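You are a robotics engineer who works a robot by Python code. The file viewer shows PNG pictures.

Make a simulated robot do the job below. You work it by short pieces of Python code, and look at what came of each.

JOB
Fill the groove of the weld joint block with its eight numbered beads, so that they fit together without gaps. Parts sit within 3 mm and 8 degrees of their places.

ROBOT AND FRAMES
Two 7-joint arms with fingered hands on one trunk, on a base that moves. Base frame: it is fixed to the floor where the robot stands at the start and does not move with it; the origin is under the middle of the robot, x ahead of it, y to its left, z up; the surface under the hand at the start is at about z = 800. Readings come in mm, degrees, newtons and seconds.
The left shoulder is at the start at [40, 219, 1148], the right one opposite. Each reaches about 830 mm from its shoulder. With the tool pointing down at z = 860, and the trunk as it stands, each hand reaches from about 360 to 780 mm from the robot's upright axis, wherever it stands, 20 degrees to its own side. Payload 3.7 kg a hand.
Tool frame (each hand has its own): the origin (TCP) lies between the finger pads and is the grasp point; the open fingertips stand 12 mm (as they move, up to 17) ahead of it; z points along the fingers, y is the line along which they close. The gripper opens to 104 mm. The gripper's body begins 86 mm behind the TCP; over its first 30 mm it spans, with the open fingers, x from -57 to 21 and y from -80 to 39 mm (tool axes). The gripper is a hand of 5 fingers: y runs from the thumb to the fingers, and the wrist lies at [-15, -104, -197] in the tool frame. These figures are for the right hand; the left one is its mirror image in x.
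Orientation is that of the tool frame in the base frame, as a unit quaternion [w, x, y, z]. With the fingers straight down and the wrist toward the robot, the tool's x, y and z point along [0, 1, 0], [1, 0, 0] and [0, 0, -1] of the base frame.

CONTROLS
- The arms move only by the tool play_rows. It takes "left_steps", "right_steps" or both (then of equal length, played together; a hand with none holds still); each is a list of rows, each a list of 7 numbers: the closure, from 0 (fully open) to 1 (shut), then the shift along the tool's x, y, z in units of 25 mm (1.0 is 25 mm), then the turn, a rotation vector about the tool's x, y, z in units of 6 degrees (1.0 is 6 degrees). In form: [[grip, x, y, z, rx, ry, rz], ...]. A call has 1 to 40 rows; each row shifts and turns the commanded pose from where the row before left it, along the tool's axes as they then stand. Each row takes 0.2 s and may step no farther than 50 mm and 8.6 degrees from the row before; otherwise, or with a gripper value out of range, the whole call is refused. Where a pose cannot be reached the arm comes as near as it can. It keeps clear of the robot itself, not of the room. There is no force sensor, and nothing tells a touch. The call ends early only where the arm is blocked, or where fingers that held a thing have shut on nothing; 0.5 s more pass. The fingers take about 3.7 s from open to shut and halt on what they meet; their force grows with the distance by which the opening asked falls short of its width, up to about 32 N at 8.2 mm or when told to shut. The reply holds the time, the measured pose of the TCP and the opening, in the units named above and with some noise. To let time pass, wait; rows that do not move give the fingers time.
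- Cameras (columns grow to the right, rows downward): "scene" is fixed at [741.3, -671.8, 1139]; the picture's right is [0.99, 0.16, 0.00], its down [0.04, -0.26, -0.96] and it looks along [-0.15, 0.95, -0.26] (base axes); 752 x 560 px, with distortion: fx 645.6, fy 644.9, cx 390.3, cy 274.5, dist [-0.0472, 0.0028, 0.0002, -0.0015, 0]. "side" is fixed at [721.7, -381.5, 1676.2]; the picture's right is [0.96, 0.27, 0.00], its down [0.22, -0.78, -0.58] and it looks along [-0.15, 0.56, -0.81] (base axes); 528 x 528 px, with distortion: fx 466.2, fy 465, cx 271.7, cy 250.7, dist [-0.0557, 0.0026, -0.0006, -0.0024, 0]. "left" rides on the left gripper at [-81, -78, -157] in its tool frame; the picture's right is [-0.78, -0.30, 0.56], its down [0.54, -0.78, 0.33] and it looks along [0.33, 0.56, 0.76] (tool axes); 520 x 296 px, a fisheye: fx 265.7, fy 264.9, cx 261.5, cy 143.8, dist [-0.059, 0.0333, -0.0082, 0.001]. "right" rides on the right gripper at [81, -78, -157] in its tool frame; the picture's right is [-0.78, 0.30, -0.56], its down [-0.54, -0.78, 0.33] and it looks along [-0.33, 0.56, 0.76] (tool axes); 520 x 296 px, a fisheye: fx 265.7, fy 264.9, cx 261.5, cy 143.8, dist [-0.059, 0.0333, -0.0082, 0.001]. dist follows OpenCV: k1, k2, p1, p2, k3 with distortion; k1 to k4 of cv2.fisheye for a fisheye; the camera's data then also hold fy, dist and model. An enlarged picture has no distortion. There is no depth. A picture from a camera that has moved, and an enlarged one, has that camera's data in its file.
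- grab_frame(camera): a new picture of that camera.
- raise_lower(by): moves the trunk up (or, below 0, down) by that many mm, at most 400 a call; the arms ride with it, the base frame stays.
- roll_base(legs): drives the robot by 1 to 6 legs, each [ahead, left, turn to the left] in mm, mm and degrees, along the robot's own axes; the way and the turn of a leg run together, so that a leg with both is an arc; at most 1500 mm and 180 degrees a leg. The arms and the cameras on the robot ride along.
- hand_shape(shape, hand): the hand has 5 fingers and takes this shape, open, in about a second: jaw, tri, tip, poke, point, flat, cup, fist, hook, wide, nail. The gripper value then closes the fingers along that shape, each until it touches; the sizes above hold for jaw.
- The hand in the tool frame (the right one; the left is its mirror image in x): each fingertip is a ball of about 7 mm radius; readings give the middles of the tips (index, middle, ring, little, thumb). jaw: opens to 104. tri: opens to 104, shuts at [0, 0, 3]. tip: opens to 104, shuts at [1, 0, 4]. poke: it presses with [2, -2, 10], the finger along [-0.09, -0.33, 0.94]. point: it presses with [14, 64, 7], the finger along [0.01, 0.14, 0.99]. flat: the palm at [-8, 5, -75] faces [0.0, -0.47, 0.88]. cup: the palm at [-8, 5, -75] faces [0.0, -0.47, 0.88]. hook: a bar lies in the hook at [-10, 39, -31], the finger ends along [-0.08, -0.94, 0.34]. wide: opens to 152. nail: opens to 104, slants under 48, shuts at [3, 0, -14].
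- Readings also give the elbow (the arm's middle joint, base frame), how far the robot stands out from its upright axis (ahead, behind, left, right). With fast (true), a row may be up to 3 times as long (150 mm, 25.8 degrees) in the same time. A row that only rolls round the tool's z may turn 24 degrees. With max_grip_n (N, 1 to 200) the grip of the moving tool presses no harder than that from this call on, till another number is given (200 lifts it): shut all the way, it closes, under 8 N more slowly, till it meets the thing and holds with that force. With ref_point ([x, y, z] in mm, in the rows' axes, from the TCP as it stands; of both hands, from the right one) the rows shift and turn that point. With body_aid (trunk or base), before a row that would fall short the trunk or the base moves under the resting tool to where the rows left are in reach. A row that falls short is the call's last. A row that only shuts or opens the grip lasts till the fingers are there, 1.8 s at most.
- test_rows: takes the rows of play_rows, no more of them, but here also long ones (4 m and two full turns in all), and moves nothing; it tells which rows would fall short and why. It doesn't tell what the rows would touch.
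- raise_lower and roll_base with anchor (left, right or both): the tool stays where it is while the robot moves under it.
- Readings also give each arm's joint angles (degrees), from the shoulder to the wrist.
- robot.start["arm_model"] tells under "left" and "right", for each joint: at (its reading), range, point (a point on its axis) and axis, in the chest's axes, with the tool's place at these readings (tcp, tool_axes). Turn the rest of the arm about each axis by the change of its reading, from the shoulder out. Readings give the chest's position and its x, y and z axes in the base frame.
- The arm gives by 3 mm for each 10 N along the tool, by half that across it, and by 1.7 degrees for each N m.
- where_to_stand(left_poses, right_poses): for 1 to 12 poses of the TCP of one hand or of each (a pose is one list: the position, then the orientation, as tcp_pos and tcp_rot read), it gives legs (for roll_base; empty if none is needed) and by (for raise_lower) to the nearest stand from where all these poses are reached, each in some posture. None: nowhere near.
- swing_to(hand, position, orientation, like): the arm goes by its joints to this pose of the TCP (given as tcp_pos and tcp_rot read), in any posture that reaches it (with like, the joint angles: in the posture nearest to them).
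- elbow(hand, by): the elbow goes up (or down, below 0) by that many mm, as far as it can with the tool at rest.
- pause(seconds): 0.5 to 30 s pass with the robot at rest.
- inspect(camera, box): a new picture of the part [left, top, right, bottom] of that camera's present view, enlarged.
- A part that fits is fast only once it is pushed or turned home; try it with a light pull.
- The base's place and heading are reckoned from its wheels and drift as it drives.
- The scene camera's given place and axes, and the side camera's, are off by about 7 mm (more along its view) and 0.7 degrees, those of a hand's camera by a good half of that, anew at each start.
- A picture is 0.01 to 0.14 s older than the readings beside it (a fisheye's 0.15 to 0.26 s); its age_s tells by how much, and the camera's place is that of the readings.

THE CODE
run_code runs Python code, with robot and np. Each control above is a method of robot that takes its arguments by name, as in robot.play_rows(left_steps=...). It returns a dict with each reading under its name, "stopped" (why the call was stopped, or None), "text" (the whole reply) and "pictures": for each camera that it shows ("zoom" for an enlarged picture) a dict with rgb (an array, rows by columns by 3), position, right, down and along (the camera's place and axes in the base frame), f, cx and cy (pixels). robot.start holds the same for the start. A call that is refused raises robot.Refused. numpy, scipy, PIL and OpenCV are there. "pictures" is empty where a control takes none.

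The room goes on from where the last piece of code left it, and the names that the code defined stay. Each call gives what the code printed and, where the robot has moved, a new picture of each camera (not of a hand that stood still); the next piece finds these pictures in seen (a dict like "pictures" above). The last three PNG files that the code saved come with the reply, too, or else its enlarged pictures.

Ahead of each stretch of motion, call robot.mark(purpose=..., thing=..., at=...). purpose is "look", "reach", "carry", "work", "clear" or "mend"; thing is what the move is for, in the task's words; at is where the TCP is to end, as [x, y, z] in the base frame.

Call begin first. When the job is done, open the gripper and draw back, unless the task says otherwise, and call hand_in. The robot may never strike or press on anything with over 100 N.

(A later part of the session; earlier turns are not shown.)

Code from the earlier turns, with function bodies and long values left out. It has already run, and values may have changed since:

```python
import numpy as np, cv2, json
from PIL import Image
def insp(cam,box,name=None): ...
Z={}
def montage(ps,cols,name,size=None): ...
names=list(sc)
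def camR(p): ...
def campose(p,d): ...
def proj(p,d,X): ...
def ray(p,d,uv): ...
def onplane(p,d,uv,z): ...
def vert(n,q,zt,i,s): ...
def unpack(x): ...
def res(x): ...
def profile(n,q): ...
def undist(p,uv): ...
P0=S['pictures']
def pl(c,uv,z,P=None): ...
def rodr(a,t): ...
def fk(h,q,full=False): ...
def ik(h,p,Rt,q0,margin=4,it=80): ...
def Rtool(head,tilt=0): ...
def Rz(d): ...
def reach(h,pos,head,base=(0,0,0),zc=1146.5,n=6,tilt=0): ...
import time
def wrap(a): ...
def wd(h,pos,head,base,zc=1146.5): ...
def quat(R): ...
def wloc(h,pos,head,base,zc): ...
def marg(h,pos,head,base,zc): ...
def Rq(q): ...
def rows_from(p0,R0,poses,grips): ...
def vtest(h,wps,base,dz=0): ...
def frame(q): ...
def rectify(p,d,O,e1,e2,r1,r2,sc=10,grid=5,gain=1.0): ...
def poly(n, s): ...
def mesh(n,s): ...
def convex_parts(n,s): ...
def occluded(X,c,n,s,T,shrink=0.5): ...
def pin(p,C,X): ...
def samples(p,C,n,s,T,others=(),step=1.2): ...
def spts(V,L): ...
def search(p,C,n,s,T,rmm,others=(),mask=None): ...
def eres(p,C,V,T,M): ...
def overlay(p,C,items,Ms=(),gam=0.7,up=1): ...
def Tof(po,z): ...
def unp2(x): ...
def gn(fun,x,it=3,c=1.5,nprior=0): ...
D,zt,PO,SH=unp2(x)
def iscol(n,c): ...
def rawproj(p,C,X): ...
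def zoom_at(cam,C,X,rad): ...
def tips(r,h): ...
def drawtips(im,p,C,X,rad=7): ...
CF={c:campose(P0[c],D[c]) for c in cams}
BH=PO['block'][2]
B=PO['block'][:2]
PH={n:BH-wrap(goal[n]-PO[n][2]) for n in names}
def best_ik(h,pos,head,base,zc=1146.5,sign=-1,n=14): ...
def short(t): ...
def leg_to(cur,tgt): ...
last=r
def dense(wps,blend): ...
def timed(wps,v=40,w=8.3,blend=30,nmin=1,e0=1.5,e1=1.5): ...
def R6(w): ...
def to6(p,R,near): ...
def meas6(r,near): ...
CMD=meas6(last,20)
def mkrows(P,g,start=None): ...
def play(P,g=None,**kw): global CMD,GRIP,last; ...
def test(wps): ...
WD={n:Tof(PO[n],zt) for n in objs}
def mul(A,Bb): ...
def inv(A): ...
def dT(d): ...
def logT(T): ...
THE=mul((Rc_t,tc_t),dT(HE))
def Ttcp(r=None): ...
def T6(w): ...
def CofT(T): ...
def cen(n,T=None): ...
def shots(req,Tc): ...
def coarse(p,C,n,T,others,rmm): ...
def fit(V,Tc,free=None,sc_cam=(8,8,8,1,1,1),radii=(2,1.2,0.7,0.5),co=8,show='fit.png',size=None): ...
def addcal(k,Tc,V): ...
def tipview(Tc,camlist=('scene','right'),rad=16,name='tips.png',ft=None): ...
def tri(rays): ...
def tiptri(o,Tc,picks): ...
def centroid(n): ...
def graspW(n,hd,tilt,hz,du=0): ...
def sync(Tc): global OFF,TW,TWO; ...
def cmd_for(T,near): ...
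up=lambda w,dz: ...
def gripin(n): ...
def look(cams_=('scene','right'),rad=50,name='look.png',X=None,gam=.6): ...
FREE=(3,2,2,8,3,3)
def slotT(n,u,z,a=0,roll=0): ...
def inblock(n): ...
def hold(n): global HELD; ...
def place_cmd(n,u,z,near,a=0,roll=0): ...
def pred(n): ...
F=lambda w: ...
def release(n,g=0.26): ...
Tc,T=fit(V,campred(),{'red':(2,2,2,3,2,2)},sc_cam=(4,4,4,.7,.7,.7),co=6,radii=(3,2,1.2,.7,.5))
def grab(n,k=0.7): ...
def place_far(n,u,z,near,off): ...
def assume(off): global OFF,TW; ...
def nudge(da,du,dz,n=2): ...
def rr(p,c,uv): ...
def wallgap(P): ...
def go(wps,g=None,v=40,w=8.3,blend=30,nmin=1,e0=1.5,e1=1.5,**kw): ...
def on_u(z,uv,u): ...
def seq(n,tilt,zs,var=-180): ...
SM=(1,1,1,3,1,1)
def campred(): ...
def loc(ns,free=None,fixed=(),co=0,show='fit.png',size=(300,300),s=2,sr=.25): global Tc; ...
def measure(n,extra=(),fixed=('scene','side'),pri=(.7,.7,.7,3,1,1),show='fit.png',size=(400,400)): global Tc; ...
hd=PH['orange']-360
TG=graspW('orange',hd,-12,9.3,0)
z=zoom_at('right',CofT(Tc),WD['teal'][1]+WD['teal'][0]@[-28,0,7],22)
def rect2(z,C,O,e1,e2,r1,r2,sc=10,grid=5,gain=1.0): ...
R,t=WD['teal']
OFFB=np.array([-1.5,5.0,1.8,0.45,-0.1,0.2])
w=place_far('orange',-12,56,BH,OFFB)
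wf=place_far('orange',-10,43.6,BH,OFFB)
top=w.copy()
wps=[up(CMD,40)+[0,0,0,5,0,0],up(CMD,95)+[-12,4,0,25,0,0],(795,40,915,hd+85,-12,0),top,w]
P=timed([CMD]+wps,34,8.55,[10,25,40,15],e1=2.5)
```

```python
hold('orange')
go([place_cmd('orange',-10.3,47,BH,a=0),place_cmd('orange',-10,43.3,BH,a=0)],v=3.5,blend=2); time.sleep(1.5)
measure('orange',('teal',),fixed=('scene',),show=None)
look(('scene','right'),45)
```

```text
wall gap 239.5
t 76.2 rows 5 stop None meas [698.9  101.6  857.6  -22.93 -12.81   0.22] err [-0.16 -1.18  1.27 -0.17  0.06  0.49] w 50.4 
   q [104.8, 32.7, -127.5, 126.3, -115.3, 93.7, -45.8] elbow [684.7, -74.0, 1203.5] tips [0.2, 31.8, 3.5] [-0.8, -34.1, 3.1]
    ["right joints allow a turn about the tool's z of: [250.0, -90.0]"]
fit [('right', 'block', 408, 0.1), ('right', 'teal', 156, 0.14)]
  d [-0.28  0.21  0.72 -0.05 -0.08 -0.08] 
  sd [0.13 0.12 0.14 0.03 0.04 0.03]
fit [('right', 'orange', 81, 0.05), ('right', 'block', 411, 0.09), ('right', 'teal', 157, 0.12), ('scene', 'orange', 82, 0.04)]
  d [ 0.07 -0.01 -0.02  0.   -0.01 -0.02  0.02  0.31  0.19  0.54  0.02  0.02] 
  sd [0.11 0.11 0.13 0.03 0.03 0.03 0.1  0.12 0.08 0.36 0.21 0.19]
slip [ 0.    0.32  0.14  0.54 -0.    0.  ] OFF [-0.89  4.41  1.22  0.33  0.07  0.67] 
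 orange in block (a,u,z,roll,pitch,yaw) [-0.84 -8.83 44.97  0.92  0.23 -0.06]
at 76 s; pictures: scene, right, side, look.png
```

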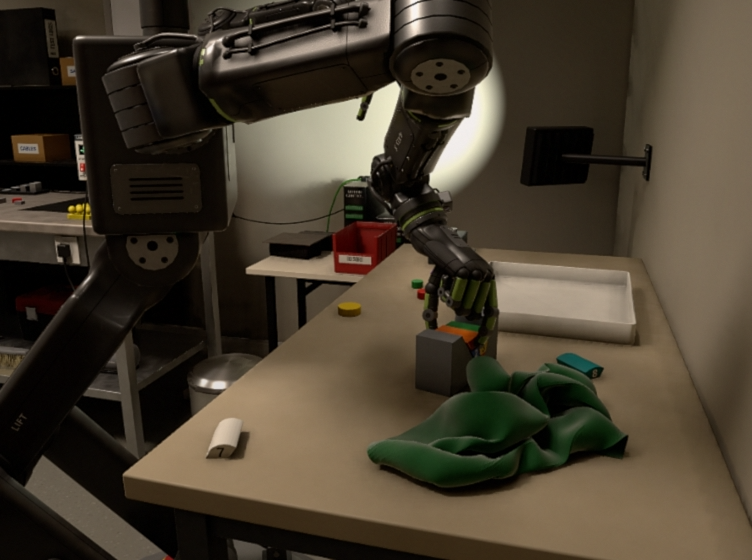

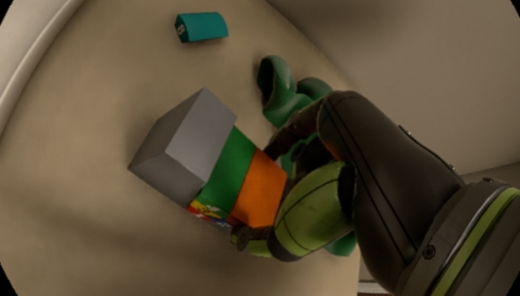

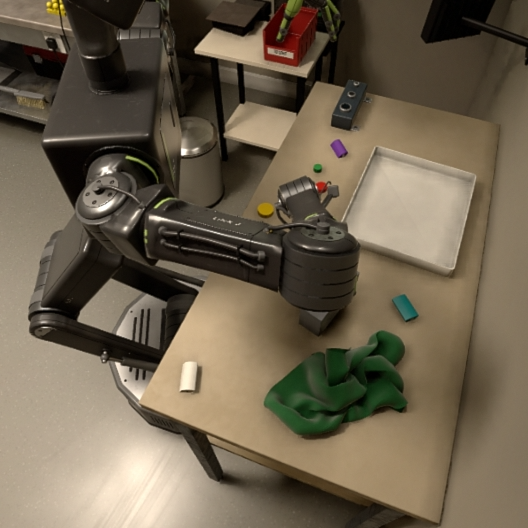

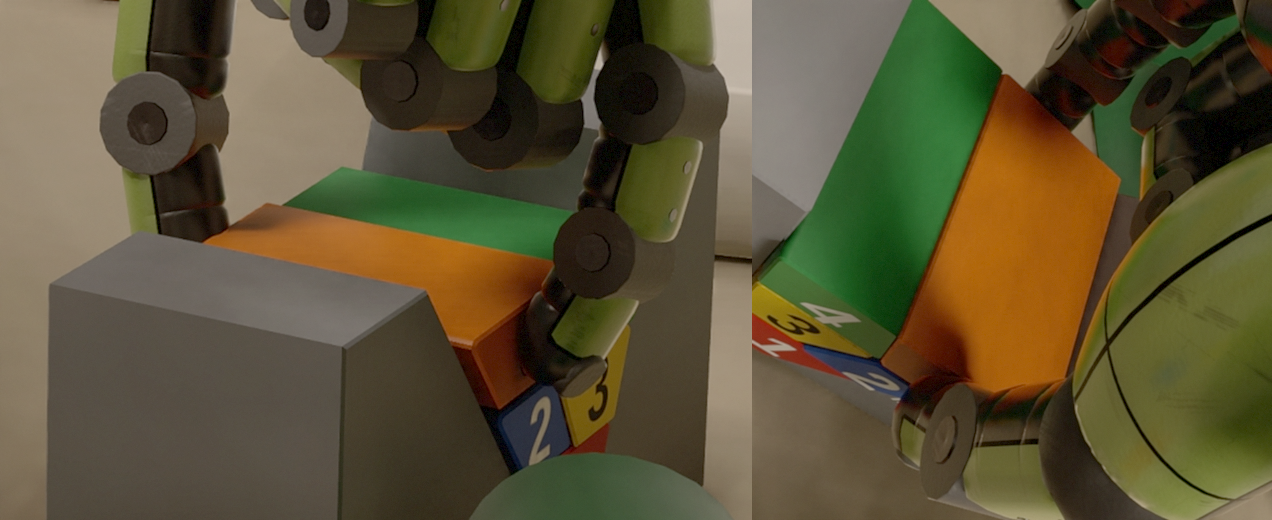

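```python
hold('orange'); nudge(0.5,-0.9,-1.5); time.sleep(1)
measure('orange',('teal',),fixed=('scene',),size=(300,300))
def rraw(c,uv): return rr(P0[c],c,undist(P0[c],uv)[0])
print('bin',tri([rraw('side',(189,137)),rraw('scene',(228,370))]))
print('cart leg foot',pl('side',(131,190),0),'cart top corner',tri([rraw('side',(92,45)),rraw('scene',(118,228))]))
print('monitor',tri([rraw('side',(423,41)),rraw('scene',(524,184))]))
cur=np.array(last['robot x, y, heading'])
def vtest2(wps,base):
    # true stand 'base' (world), poses shifted into the present stand
    out=[up(CMD,80)]
    for w in wps:
        w=np.array(w,float); l=Rz(-base[2])@(w[:3]-[base[0],base[1],0]); w[:3]=Rz(cur[2])@l+[cur[0],cur[1],0]; w[3]+=cur[2]-base[2]; out.append(w)
    return test(out)
for base in [(200,470,10),(170,440,10),(200,450,0),(170,420,20),(140,420,15),(220,480,0)]:
    print(base,[round(wd('right',(*PO[n][:2],812),PH[n]-180,base)) for n in names[5:]],round(wd('right',(*B,870),BH-180,base)))
    for t in (0,12): print('   ',t,[vtest2(seq(n,t,868),base)[1][:70] for n in names[5:]])
```

```text
t 76.8 rows 2 stop None meas [700.3  100.1  856.1  -22.93 -12.81   0.22] err [ 1.12 -1.66  1.27 -0.17  0.06  0.49] w 50.4 
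   q [104.8, 32.9, -127.7, 126.4, -115.7, 93.6, -45.8] elbow [683.6, -73.9, 1204.7] tips [0.2, 31.8, 3.5] [-0.8, -34.1, 3.1]
    ["right joints allow a turn about the tool's z of: [250.0, -90.0]"]
fit [('right', 'block', 397, 0.11), ('right', 'teal', 157, 0.14)]
  d [-0.2   1.21 -0.48 -0.04 -0.1  -0.08] 
  sd [0.13 0.12 0.14 0.03 0.04 0.03]
fit [('right', 'orange', 70, 0.04), ('right', 'block', 399, 0.1), ('right', 'teal', 151, 0.11), ('scene', 'orange', 68, 0.05)]
  d [ 0.08 -0.   -0.02  0.01 -0.02 -0.02  0.09 -0.18 -0.13 -0.82  0.06  0.17] 
  sd [0.11 0.11 0.13 0.03 0.03 0.03 0.1  0.17 0.09 0.53 0.25 0.3 ]
slip [ 0.08 -0.18 -0.17 -0.83  0.04  0.15] OFF [-0.92  4.47  1.83  0.34  0.08  0.68] 
 orange in block (a,u,z,roll,pitch,yaw) [-0.32 -9.87 43.91  0.11  0.28  0.1 ]
bin (array([-26.55, 996.25, 374.36]), [3.4804307731399526, 3.480430773140038])
cart leg foot [-369.47  954.26    0.  ] cart top corner (array([-268.77,  887.75,  817.13]), [1.8421505645042375, 1.8421505645039928])
monitor (array([803.  , 960.53, 950.19]), [0.23727017536184022, 0.23727017536184167])
(200, 470, 10) [523, 343, 528] 560
    0 ['ok', 'row 2, 3, 8, 11 (row 2: joint 4 at its end; short by 90.0 mm and 8.0 d', 'ok']
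    12 ['ok', 'row 2, 3, 4, 5 (row 2: joint 4 at its end; short by 116.0 mm and 12.0 ', 'ok']
(170, 440, 10) [563, 335, 556] 581
    0 ['ok', 'ok', 'ok']
    12 ['ok', 'row 2, 3 (row 2: joint 4 at its end; short by 84.0 mm and 10.0 degrees', 'ok']
(200, 450, 0) [567, 340, 563] 588
    0 ["row 3 (row 3: the arm would meet the robot's body; short by 44.0 mm an", 'ok', 'ok']
    12 ['ok', 'ok', 'ok']
(170, 420, 20) [547, 315, 522] 546
    0 ['ok', 'row 2, 3, 4, 5, 6 (row 2: joint 4 at its end; short by 129.0 mm and 14', 'ok']
    12 ['ok', 'row 2, 3, 4, 5, 6, 7 (row 2: joint 4 at its end; short by 143.0 mm and', 'ok']
(140, 420, 15) [580, 333, 568] 589
    0 ['ok', 'ok', 'ok']
    12 ['ok', 'row 2, 3, 4 (row 2: joint 4 at its end; short by 96.0 mm and 12.0 degr', 'ok']
(220, 480, 0) [533, 352, 545] 577
    0 ['ok', 'ok', 'ok']
    12 ['ok', 'ok', 'ok']
at 77 s; pictures: scene, side, fit.png
```

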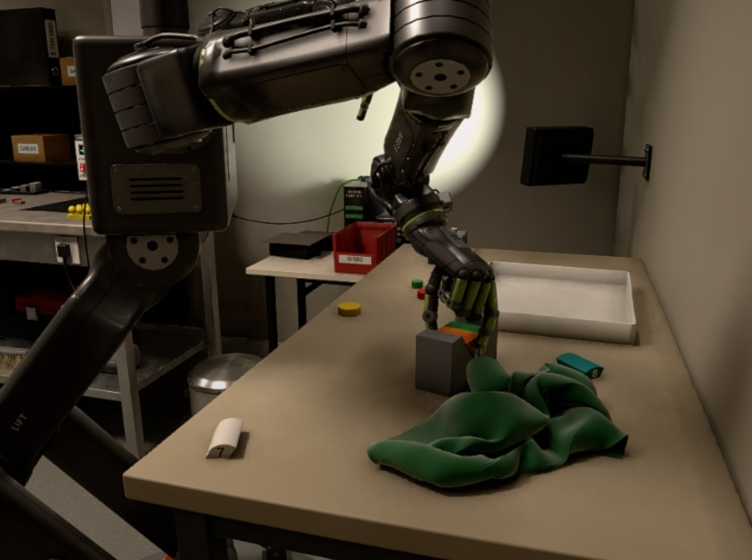

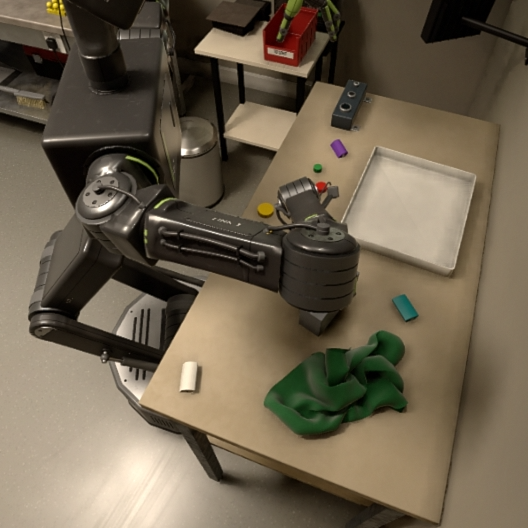

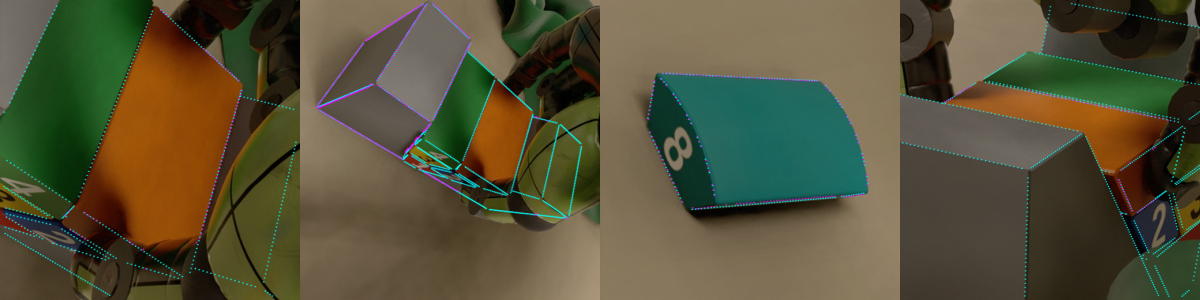

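```python
for base in [(225,485,0),(215,495,0),(235,475,1),(215,475,-1),(235,495,0),(240,505,-4),(230,515,-4),(250,495,-3)]:
    print(base,round(wd('right',(*B,870),BH-180,base)),[vtest2(seq('purple',4,868)+seq(n,t,868),base)[1][:60] for n,t in(('white',4),('teal',0))])
print(PO['purple'],WD['purple'][1])
```

```text
(225, 485, 0) 574 ['ok', 'ok']
(215, 495, 0) 586 ['ok', 'ok']
(235, 475, 1) 558 ['ok', 'ok']
(215, 475, -1) 584 ['ok', 'ok']
(235, 495, 0) 568 ['ok', 'ok']
(240, 505, -4) 580 ['ok', 'ok']
(230, 515, -4) 593 ['ok', 'ok']
(250, 495, -3) 564 ['ok', 'ok']
[632.57 597.04 124.14] [632.57 597.04 800.62]
at 77 s; pictures: scene, side
```

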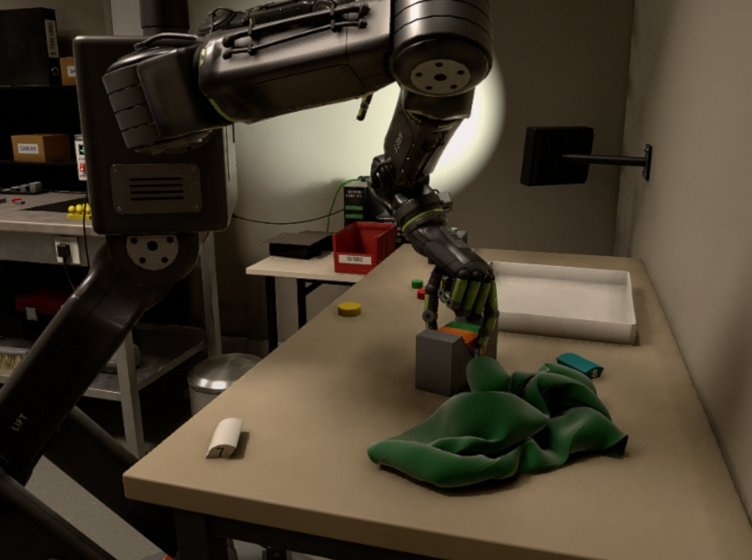

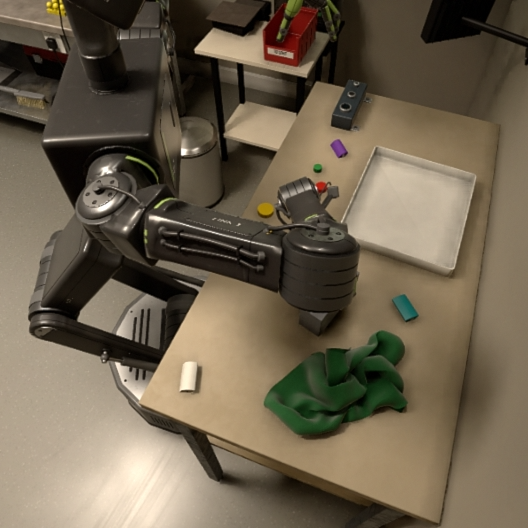

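```python
release('bead 5',0.28)
top=CMD.copy(); top[2]=925
go([top],v=30)
robot.mark(purpose='reach',thing='bead 6',at=[636.,598.,813.])
cur=np.array(last['robot x, y, heading'])
r=robot.roll_base(legs=[leg_to(cur,(236,478,-0.4))]); last=r; print(r['stopped'],r['robot x, y, heading'])
new=np.array(r['robot x, y, heading'])
CMD[:3]=Rz(new[2]-cur[2])@(CMD[:3]-[cur[0],cur[1],0])+[new[0],new[1],0]; CMD[3]+=new[2]-cur[2]
print(CMD,meas6(r,CMD[3])-CMD); time.sleep(2)
Tp=mul(T6(CMD+[-1,4,1,.4,0,0]),THE)
V=shots([('right',n) for n in('block','green','orange','red','teal')],Tp)
Tc,T=fit(V,Tp,None,sc_cam=(8,8,8,.5,.5,.5),co=14,radii=(4,3,2,1.2,.7,.5),size=(300,300)); sync(Tc); print(OFF)
```

```text
t 78.1 rows 1 stop None meas [700.3   99.8  856.   -22.93 -12.81   0.22] err [ 1.12 -1.96  1.17 -0.17  0.06  0.49] w 77.3 
   q [104.8, 32.9, -127.7, 126.4, -115.7, 93.6, -45.8] elbow [683.6, -73.9, 1204.7] tips [-0.5, 44.8, 4.1] [0.0, -45.1, 3.1]
    ["right joints allow a turn about the tool's z of: [250.0, -90.0]"]
wall gap 239.6
t 79.3 rows 4 stop None meas [698.4  102.2  928.1  -22.74 -13.16  -0.08] err [-0.78  0.44  3.1   0.02 -0.29  0.19] w 77.4 
   q [113.9, 35.5, -121.8, 129.3, -105.8, 98.2, -51.5] elbow [667.6, -91.4, 1249.3] tips [-0.5, 44.8, 4.1] [0.0, -45.1, 3.1]
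    ["right joints allow a turn about the tool's z of: [260.0, -90.0]"]
None [232.8, 488.1, -0.3]
[613.62 271.66 925.   -42.76 -12.87  -0.27] [-0.62 -0.86  2.6  -0.09 -0.35  0.14]
fit [('right', 'block', 420, 0.14), ('right', 'green', 105, 0.16), ('right', 'orange', 59, 0.26), ('right', 'red', 42, 0.17), ('right', 'teal', 157, 0.07)]
  d [ 2.66 -1.83  0.98 -0.38  0.08 -0.26] 
  sd [0.3  0.27 0.2  0.04 0.05 0.03]
[-1.02  1.33  2.83  0.29 -0.32  0.32]
at 82 s; pictures: scene, right, left, side, fit.png
```

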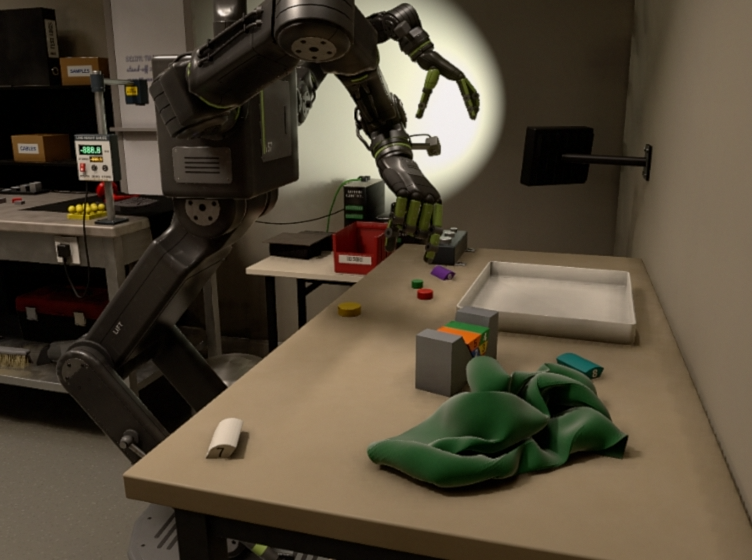

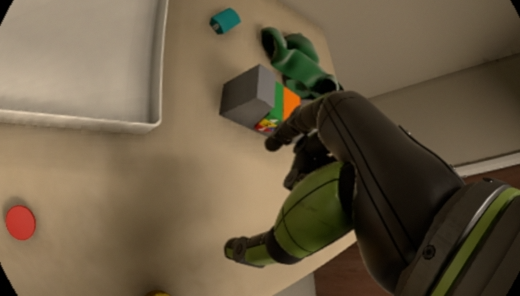

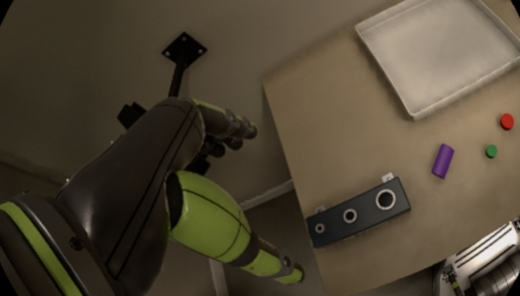

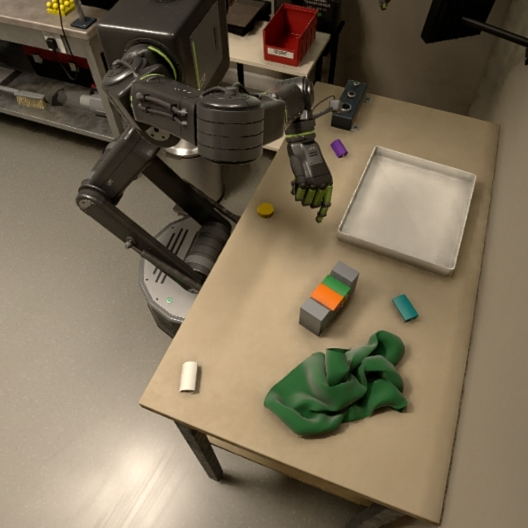

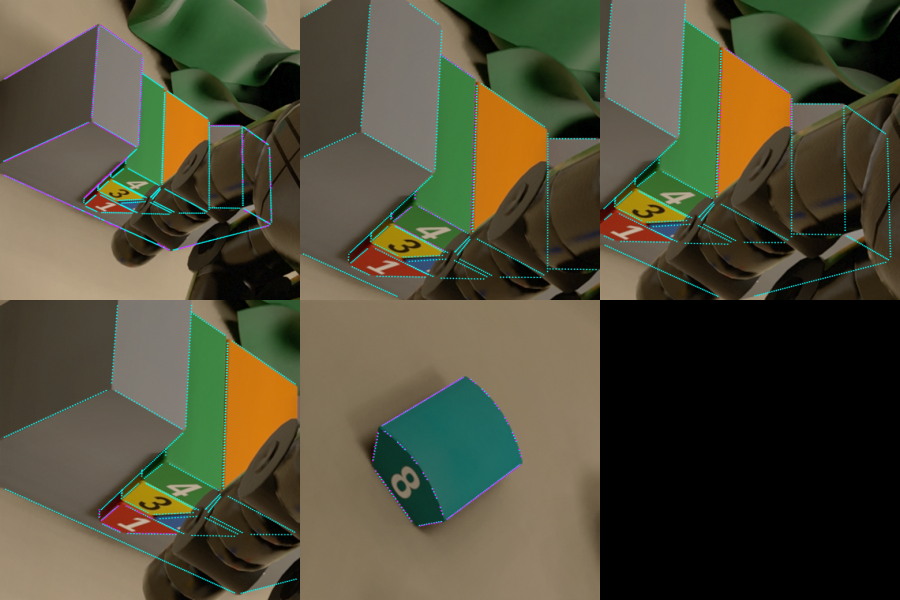

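```python
V=shots([(c,n) for c in('scene','side') for n in('block','green','orange')],Tc)
_,T=fit(V,Tc,{'block':(1,1,.01,.01,.01,1),'green':SM,'orange':SM},co=0,show=None)
for n in('block','green','orange'): WD[n]=T[n]
print(inblock('green'),inblock('orange'))
YAW=0.4; WR=np.array([-2,2.2,0.3,0.4,0,0.1])
hd=PH['purple']-180
TG=graspW('purple',hd,3,8.8); w=cmd_for(TG,hd)
wps=[up(w,62)+[-3,-40,0,1,-2,0],up(w,32)]
t=test(wps+[w,up(w,55),(*B,915,BH-180,3,0),(*B,868,BH-180,3,0)]); print(t); assert t[1]=='ok'
go(wps,blend=30,e1=2.5); time.sleep(1.5)
V=loc(('purple',),co=8,s=4,sr=.15); gripin('purple'); look()
```

```text
fit [('scene', 'block', 515, 0.04), ('scene', 'green', 163, 0.05), ('scene', 'orange', 109, 0.11), ('side', 'block', 564, 0.08), ('side', 'green', 141, 0.05), ('side', 'orange', 183, 0.07)]
  d [ 0.    0.    0.    0.    0.    0.   -0.08  0.11 -0.   -0.   -0.    0.01  0.02  0.12 -0.02  0.16  0.05  0.04  0.12 -0.   -0.05  0.83 -1.02 -0.42] 
  sd [8.   8.   8.   1.   1.   1.   0.03 0.04 0.01 0.01 0.01 0.02 0.08 0.1  0.08 0.22 0.17 0.23 0.08 0.14 0.12 0.3  0.19 0.19]
[-0.11 15.46 43.81  0.19 -0.12 -0.04] [-0.12 -9.98 43.85  0.94 -0.73 -0.33]
(10, 'ok')
wall gap 350.6
t 84.6 rows 11 stop None meas [637.7  596.4  845.3  -56.14   3.09  -0.1 ] err [-1.91 -1.67  2.53  0.   -0.23  0.22] w 77.4 
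   q [80.4, -16.8, -101.2, 77.8, -117.5, 111.4, -29.2] elbow [566.6, 378.7, 1098.4] tips [-0.5, 44.8, 4.1] [0.0, -45.1, 3.1]
    ["right joints allow a turn about the tool's z of: [30.0, -140.0]"]
fit [('right', 'purple', 106, 0.03)]
  d [-2.03  3.93  2.63 -0.03 -0.    0.05] 
  sd [0.62 0.59 0.98 0.15 0.14 0.13]
OFF [-6.15  1.76 -1.73  0.35 -0.21  0.33] W-reading [-4.24  3.43 -4.26  0.35  0.02  0.11]
pinch point in purple [ 1.81 -3.04 36.25] centroid [-5.25  7.25] y axis [-1. -0. -0.]
at 85 s; pictures: scene, right, side, fit.png, look.png
```

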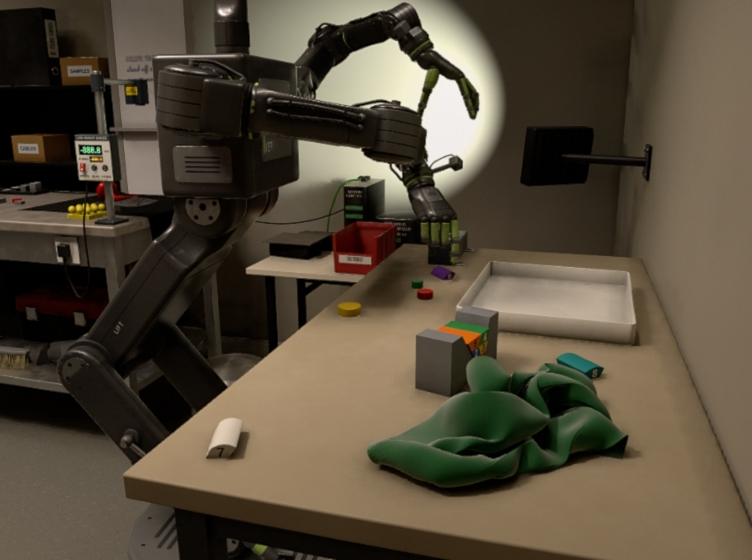

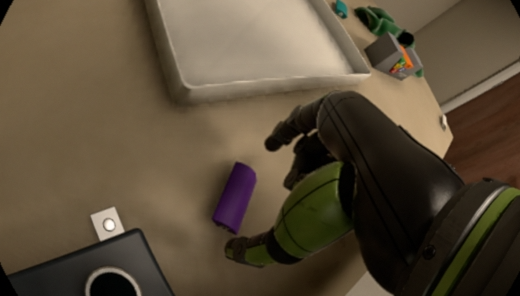

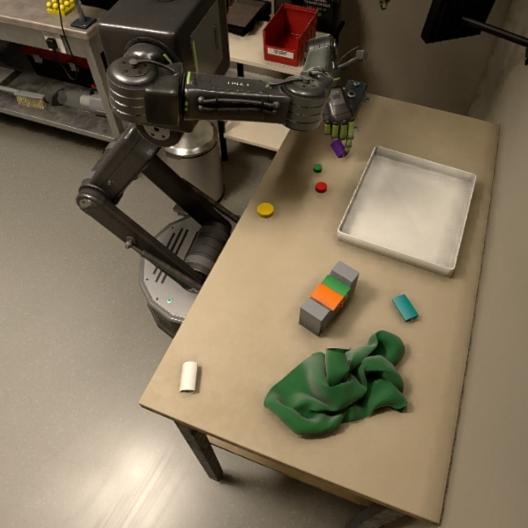

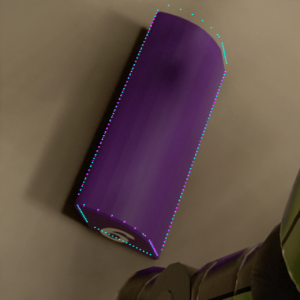

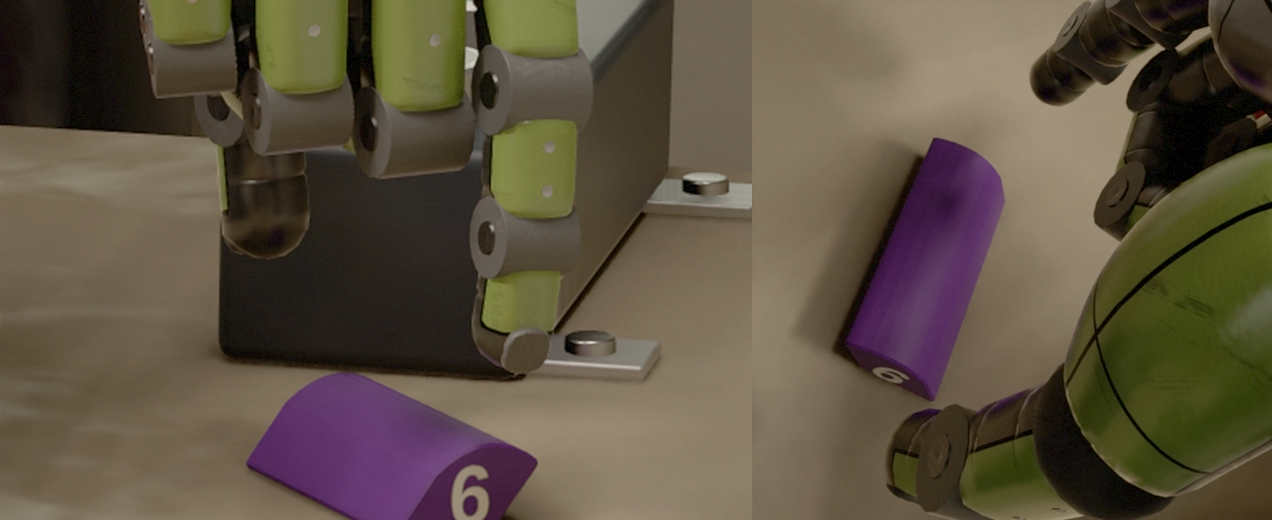

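```python
import io,contextlib
def loc2(ns,free=None,fixed=(),show='fit.png',size=(400,400),spread=3):
    global Tc
    Tp=campred(); V=shots([('right',n) for n in ns]+list(fixed),Tp); best=None
    for dx,dy in [(0,0),(1,0),(-1,0),(0,1),(0,-1),(1,1),(-1,1),(1,-1),(-1,-1)]:
        T0=(Tp[0],Tp[1]+[dx*spread,dy*spread,0])
        with contextlib.redirect_stdout(io.StringIO()):
            T1,T=fit(V[:1],T0,None,sc_cam=(1.5,1.5,1.5,.12,.12,.12),co=0,radii=(3,2,1.2,.7),show=None)
        c,n,p=V[0]; M=search(p,CofT(T1),n,SH[n],WD[n],0.6); sc=len(M[0])-2*abs(T1[1][2]-Tp[1][2])
        if best is None or sc>best[0]: best=(sc,T1)
    Tc,T=fit(V,best[1],free,sc_cam=(1.5,1.5,1.5,.12,.12,.12),co=0,radii=(1.5,1,.7,.5),show=show,size=size); sync(Tc)
    for n in (free or {}): WD[n]=T[n]
    print('OFF',OFF,'W-reading',to6(TW[1],TW[0],CMD[3])-meas6(last,CMD[3])); return V
V=loc2(('purple',),size=(520,520)); gripin('purple')
```

```text
fit [('right', 'purple', 106, 0.04)]
  d [-0.14  0.49  1.34 -0.01 -0.02  0.03] 
  sd [0.47 0.48 0.81 0.11 0.11 0.11]
OFF [-6.08  1.92 -1.21  0.32 -0.15  0.33] W-reading [-4.17  3.59 -3.74  0.31  0.08  0.11]
pinch point in purple [ 1.9  -3.18 36.77] centroid [-5.25  7.25] y axis [-1. -0. -0.]
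at 85 s; pictures: fit.png
```

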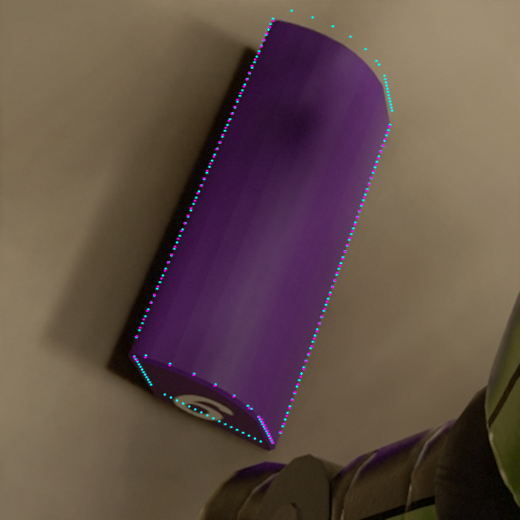

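```python
def refit_shape(n,views,Tp,s0,ssig,pc=(2,2,2,.12,.12,.12)):
    global Tc
    T0=WD[n]; x=np.zeros(6+6+6); pri=np.r_[pc,1.5,1.5,.4,.01,.01,.7,ssig]
    def st(x):
        Cs=dict(CF); Tcc=(Tp[0]@dT(x[:6])[0],Tp[1]+x[:3]); Cs['right']=CofT(Tcc); return Cs,mul(T0,dT(x[6:12])),s0+x[12:],Tcc
    for rmm in (4,3,2,1.5,1,.7,.5):
        Cs,T,s,_=st(x); MM=[search(p,Cs[c],n,s,T,rmm if c=='right' else min(rmm,1)) for c,p in views]
        def f(x):
            Cs,T,s,_=st(x); Vv=mesh(n,s)[0]; return np.concatenate([eres(p,Cs[c],Vv,T,M)/0.5 for (c,p),M in zip(views,MM)]+[x/pri])
        x,cov=gn(f,x,2,rmm*1.2,len(x))
    Cs,T,s,Tc=st(x); print(x,s,[len(M[0]) for M in MM]); SH[n]=s; WD[n]=T; sync(Tc)
    montage([overlay(p,Cs[c],[(n,s,T)],[M]) for (c,p),M in zip(views,MM)],3,'fit.png')
refit_shape('purple',[('right',V[0][2]),('scene',Z['scene','purple']),('side',Z['side','purple'])],campred(),np.array([56.1,21.2,-.8,-.8,11.85,4.05]),[.1,1,.02,.02,.2,.2],pc=(3,3,1.2,.12,.12,.12))
print('W-reading',to6(TW[1],TW[0],CMD[3])-meas6(last,CMD[3])); gripin('purple')
```

```text
[-1.47  2.56 -0.34  0.   -0.04  0.04 -0.14  0.25  0.05  0.   -0.    0.15  0.02 -0.49  0.01  0.01 -0.21  0.11] [56.12 20.71 -0.79 -0.79 11.64  4.16] [122, 125, 140]
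W-reading [-3.39  4.85 -0.11  0.38  0.05  0.1 ]
pinch point in purple [ 2.64 -4.8  40.35] centroid [-5.48  7.23] y axis [-1.  0. -0.]
at 85 s; pictures: none, as the robot has not moved
```

View /workdir/runs/start0/fit.png

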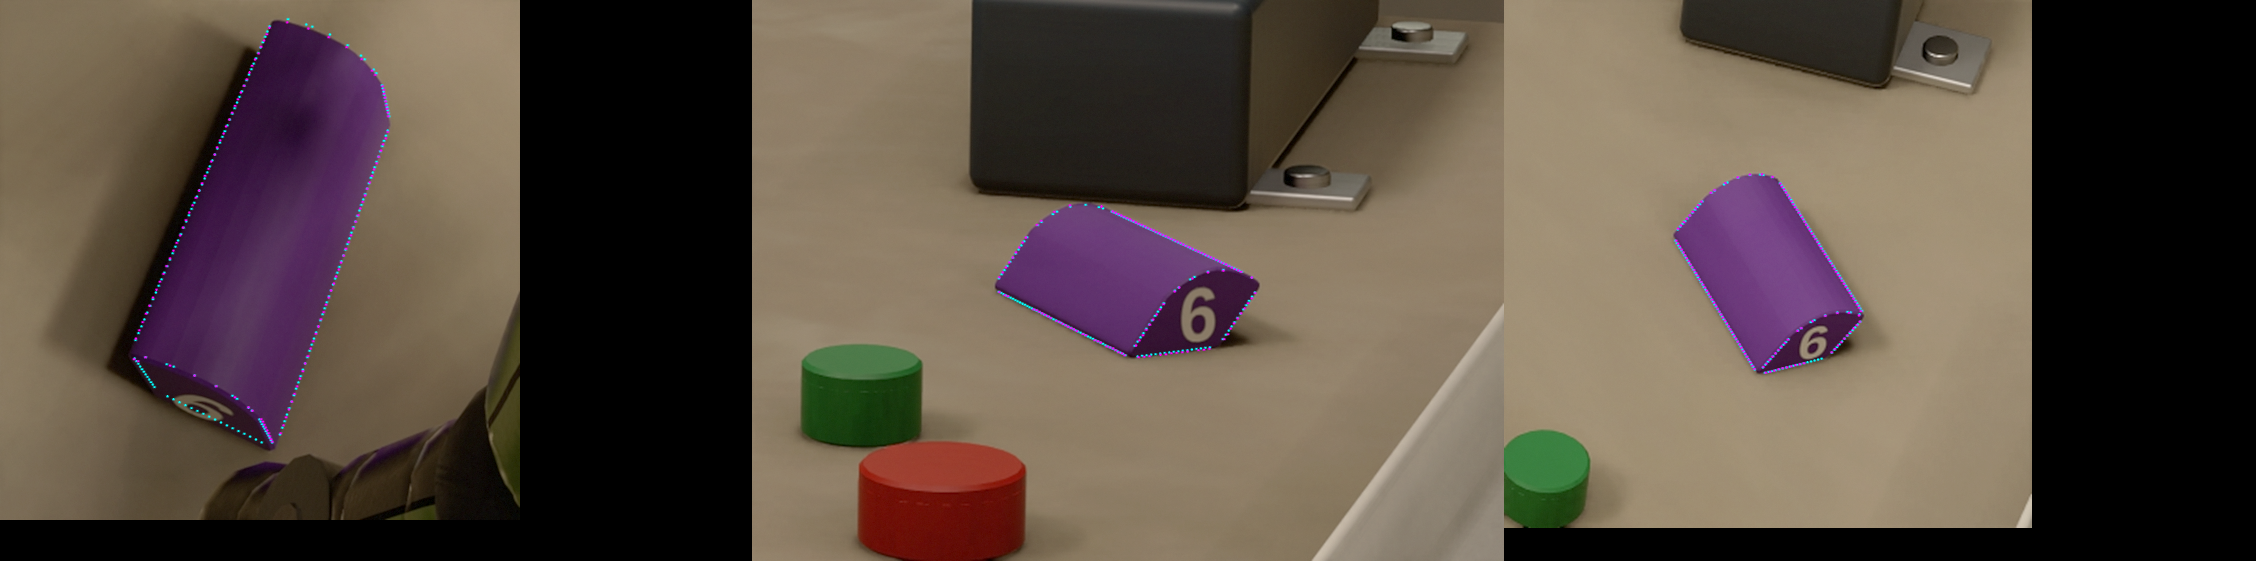

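```python
WR=np.array([-3.4,4.8,0.0,0.38,0,0.1])
TG=graspW('purple',hd,3,9.2,-1); w=cmd_for(TG,hd); w[:2]=CMD[:2]+0.7*(w-CMD)[:2]
go([up(w,15),w],v=12,blend=6); time.sleep(1.5)
V=loc(('purple',),s=1.2,sr=.12); gripin('purple'); look()
```

```text
wall gap 362.9
t 85.8 rows 4 stop None meas [641.5  595.6  814.1  -56.14   3.09  -0.1 ] err [-0.12 -1.6   2.48  0.1  -0.09  0.22] w 77.4 
   q [72.8, -16.2, -99.1, 75.4, -126.8, 112.6, -32.1] elbow [557.3, 376.9, 1058.1] tips [-0.5, 44.8, 4.1] [0.0, -45.1, 3.1]
    ["right joints allow a turn about the tool's z of: [30.0, -140.0]"]
fit [('right', 'purple', 85, 0.11)]
  d [ 1.09  2.09  1.14 -0.05  0.01  0.03] 
  sd [0.39 0.44 0.83 0.11 0.11 0.11]
OFF [-5.95  2.54  1.35  0.42 -0.1   0.35] W-reading [-5.83  4.14 -1.13  0.32 -0.    0.13]
pinch point in purple [ 0.62 -5.07  8.13] centroid [-5.48  7.23] y axis [-1.  0. -0.]
at 86 s; pictures: scene, right, side, fit.png, look.png
```

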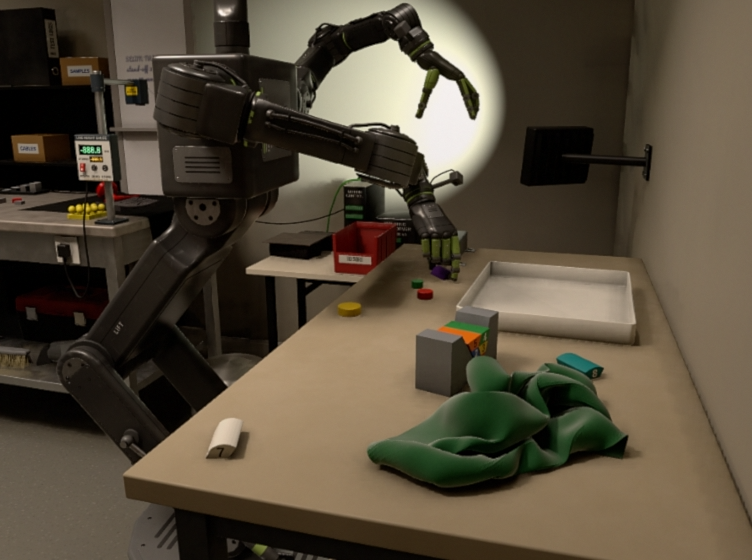

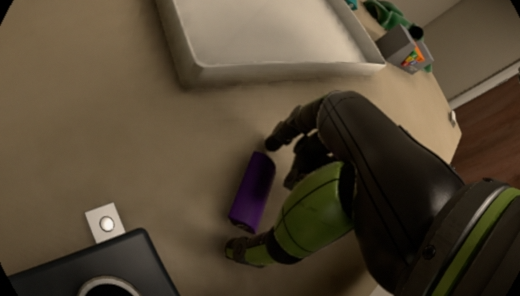

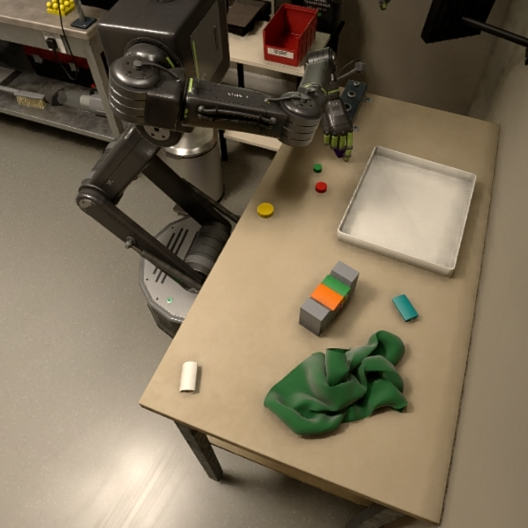

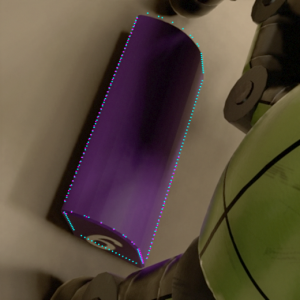

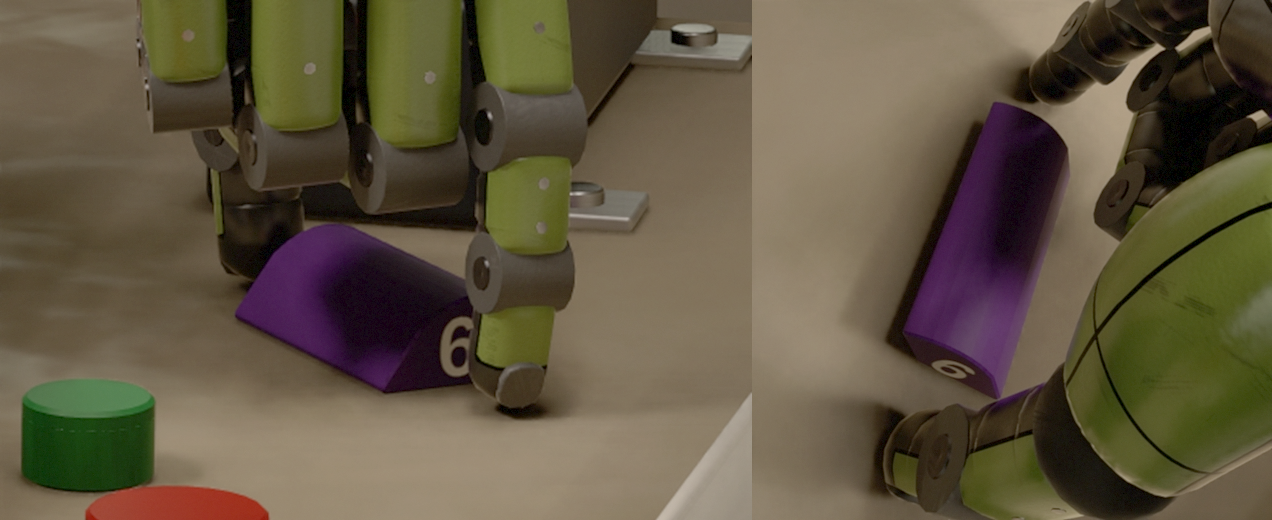

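```python
play([CMD],1.0,max_grip_n=8); time.sleep(1)
WR=np.array([-5.3,4.5,-0.5,0.35,0,0.1])
V=loc(('purple',),{'purple':FREE},[('scene','purple')],s=1,sr=.12); gripin('purple'); hold('purple'); look()
```

```text
t 87.7 rows 1 stop None meas [641.5  595.6  814.1  -56.14   3.09  -0.1 ] err [-0.12 -1.6   2.48  0.1  -0.09  0.22] w 50.4 
   q [72.8, -16.2, -99.1, 75.4, -126.7, 112.6, -32.1] elbow [557.6, 377.2, 1057.3] tips [0.0, 31.8, 3.6] [-0.1, -34.3, 2.6]
    ["right joints allow a turn about the tool's z of: [30.0, -140.0]"]
fit [('right', 'purple', 72, 0.03), ('scene', 'purple', 81, 0.06)]
  d [ 0.01 -0.26 -0.39  0.01 -0.   -0.03  0.1  -0.33  0.55  0.97 -0.12 -0.07] 
  sd [0.77 0.67 0.91 0.11 0.11 0.12 0.87 0.5  0.27 0.47 0.25 0.24]
OFF [-5.21  3.02  2.4   0.48 -0.1   0.32] W-reading [-5.09  4.62 -0.08  0.38 -0.01  0.1 ]
pinch point in purple [ 0.53 -5.47  8.72] centroid [-5.48  7.23] y axis [-1. -0.  0.]
at 88 s; pictures: scene, right, side, fit.png, look.png
```

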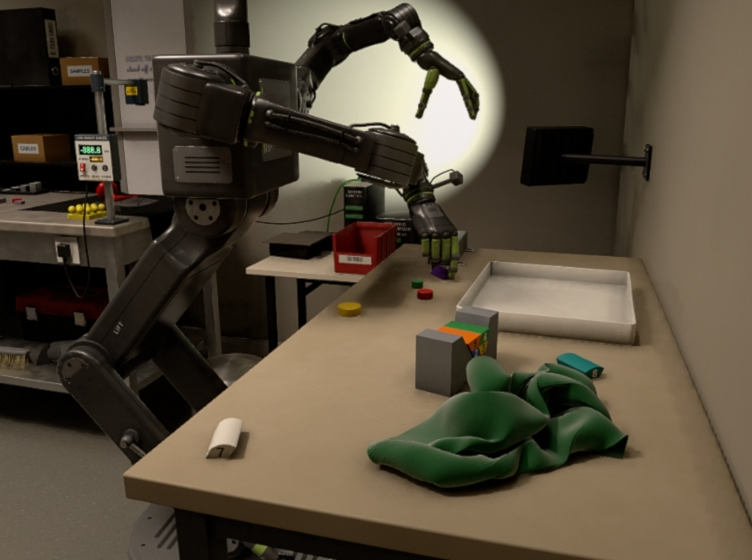

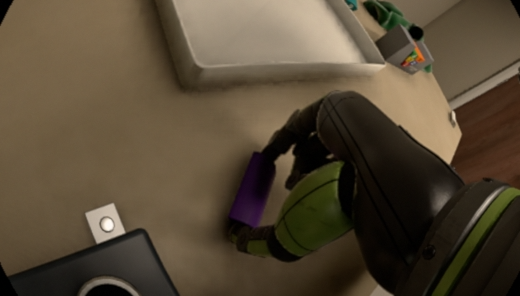

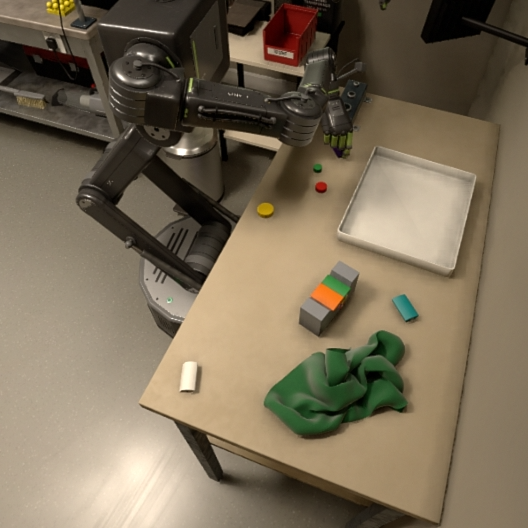

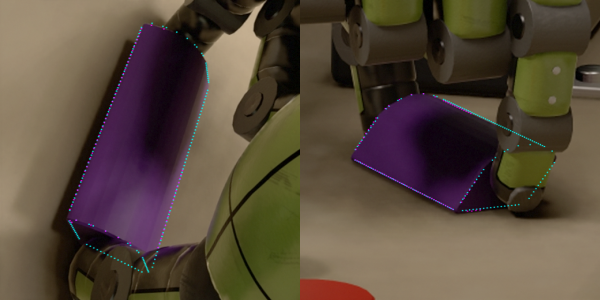

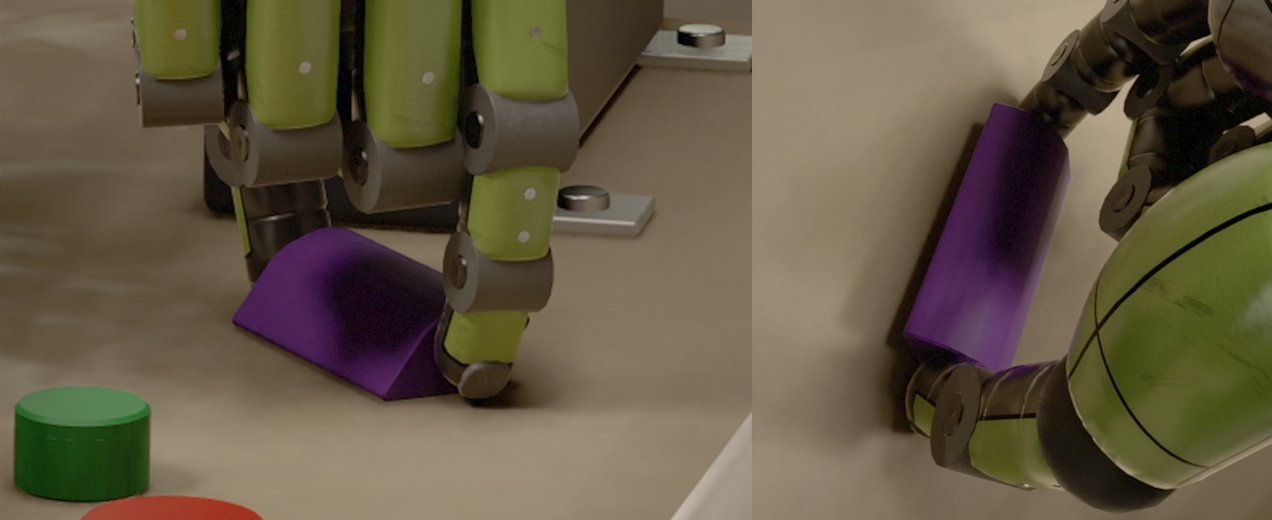

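```python
OFFB=np.array([-0.3,2.0,1.5,0.4,-0.1,0.0])
w=place_far('purple',-19,68,BH-180,OFFB); wf=place_far('purple',-21.4,58.2,BH-180,OFFB); print(w)
robot.mark(purpose='carry',thing='bead 6',at=F(wf))
top=w.copy(); top[2]=918
wps=[up(CMD,68)+[0,-8,0,0,0,0],top,w]
t=test(wps+[wf]); print(t); assert t[1]=='ok'
go(wps,blend=[30,22],v=38,e1=3); time.sleep(1.5); assume(OFFB); WR=np.array([0.5,2.5,0.3,0.4,0,-0.1])
pred('purple'); V=loc(('orange','block'),co=0,s=3,sr=.1,show=None); WR=to6(TW[1],TW[0],CMD[3])-meas6(last,CMD[3])
measure('purple',(),pri=(1,1,1,4,2,2))
look(('scene','side','right'),45)
```

```text
[ 693.14   90.65  880.   -202.74    4.15   -0.12]
(8, 'ok')
wall gap 143.8
t 93.1 rows 22 stop None meas [ 693.     88.3   883.4  -202.69    4.16   -0.16] err [-0.14 -2.35  3.4   0.05  0.01 -0.04] w 49.8 
   q [97.0, 41.7, -123.5, 52.3, -53.6, 105.9, 28.5] elbow [520.9, 72.4, 1168.9] tips [0.0, 31.8, 3.6] [-0.1, -34.3, 2.6]
    ["right joints allow a turn about the tool's z of: [130.0, -220.0]"]
fit [('right', 'orange', 58, 0.09), ('right', 'block', 439, 0.06)]
  d [0.96 0.73 2.21 0.1  0.01 0.01] 
  sd [0.21 0.2  0.14 0.05 0.06 0.04]
OFF [-0.17  2.13  2.27  0.48  0.04 -0.23] W-reading [-0.03  4.48 -1.14  0.43  0.03 -0.19]
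fit [('right', 'block', 448, 0.08)]
  d [ 0.03  0.09 -0.1   0.04  0.02  0.01] 
  sd [0.18 0.18 0.15 0.05 0.05 0.03]
fit [('right', 'purple', 51, 0.07), ('right', 'block', 449, 0.07), ('scene', 'purple', 95, 0.07), ('side', 'purple', 91, 0.35)]
  d [ 0.    0.07 -0.05  0.02  0.    0.01  0.9  -0.31  0.83 -0.96 -0.13 -0.52] 
  sd [0.15 0.14 0.14 0.04 0.04 0.03 0.19 0.09 0.11 0.29 0.26 0.29]
slip [ 0.86 -0.32  0.81 -0.95 -0.15 -0.52] OFF [-0.14  2.15  2.4   0.48  0.06 -0.29] 
 purple in block (a,u,z,roll,pitch,yaw) [  0.89 -19.15  69.7   -1.1    0.14  -0.43]
at 93 s; pictures: scene, right, side, fit.png, look.png
```

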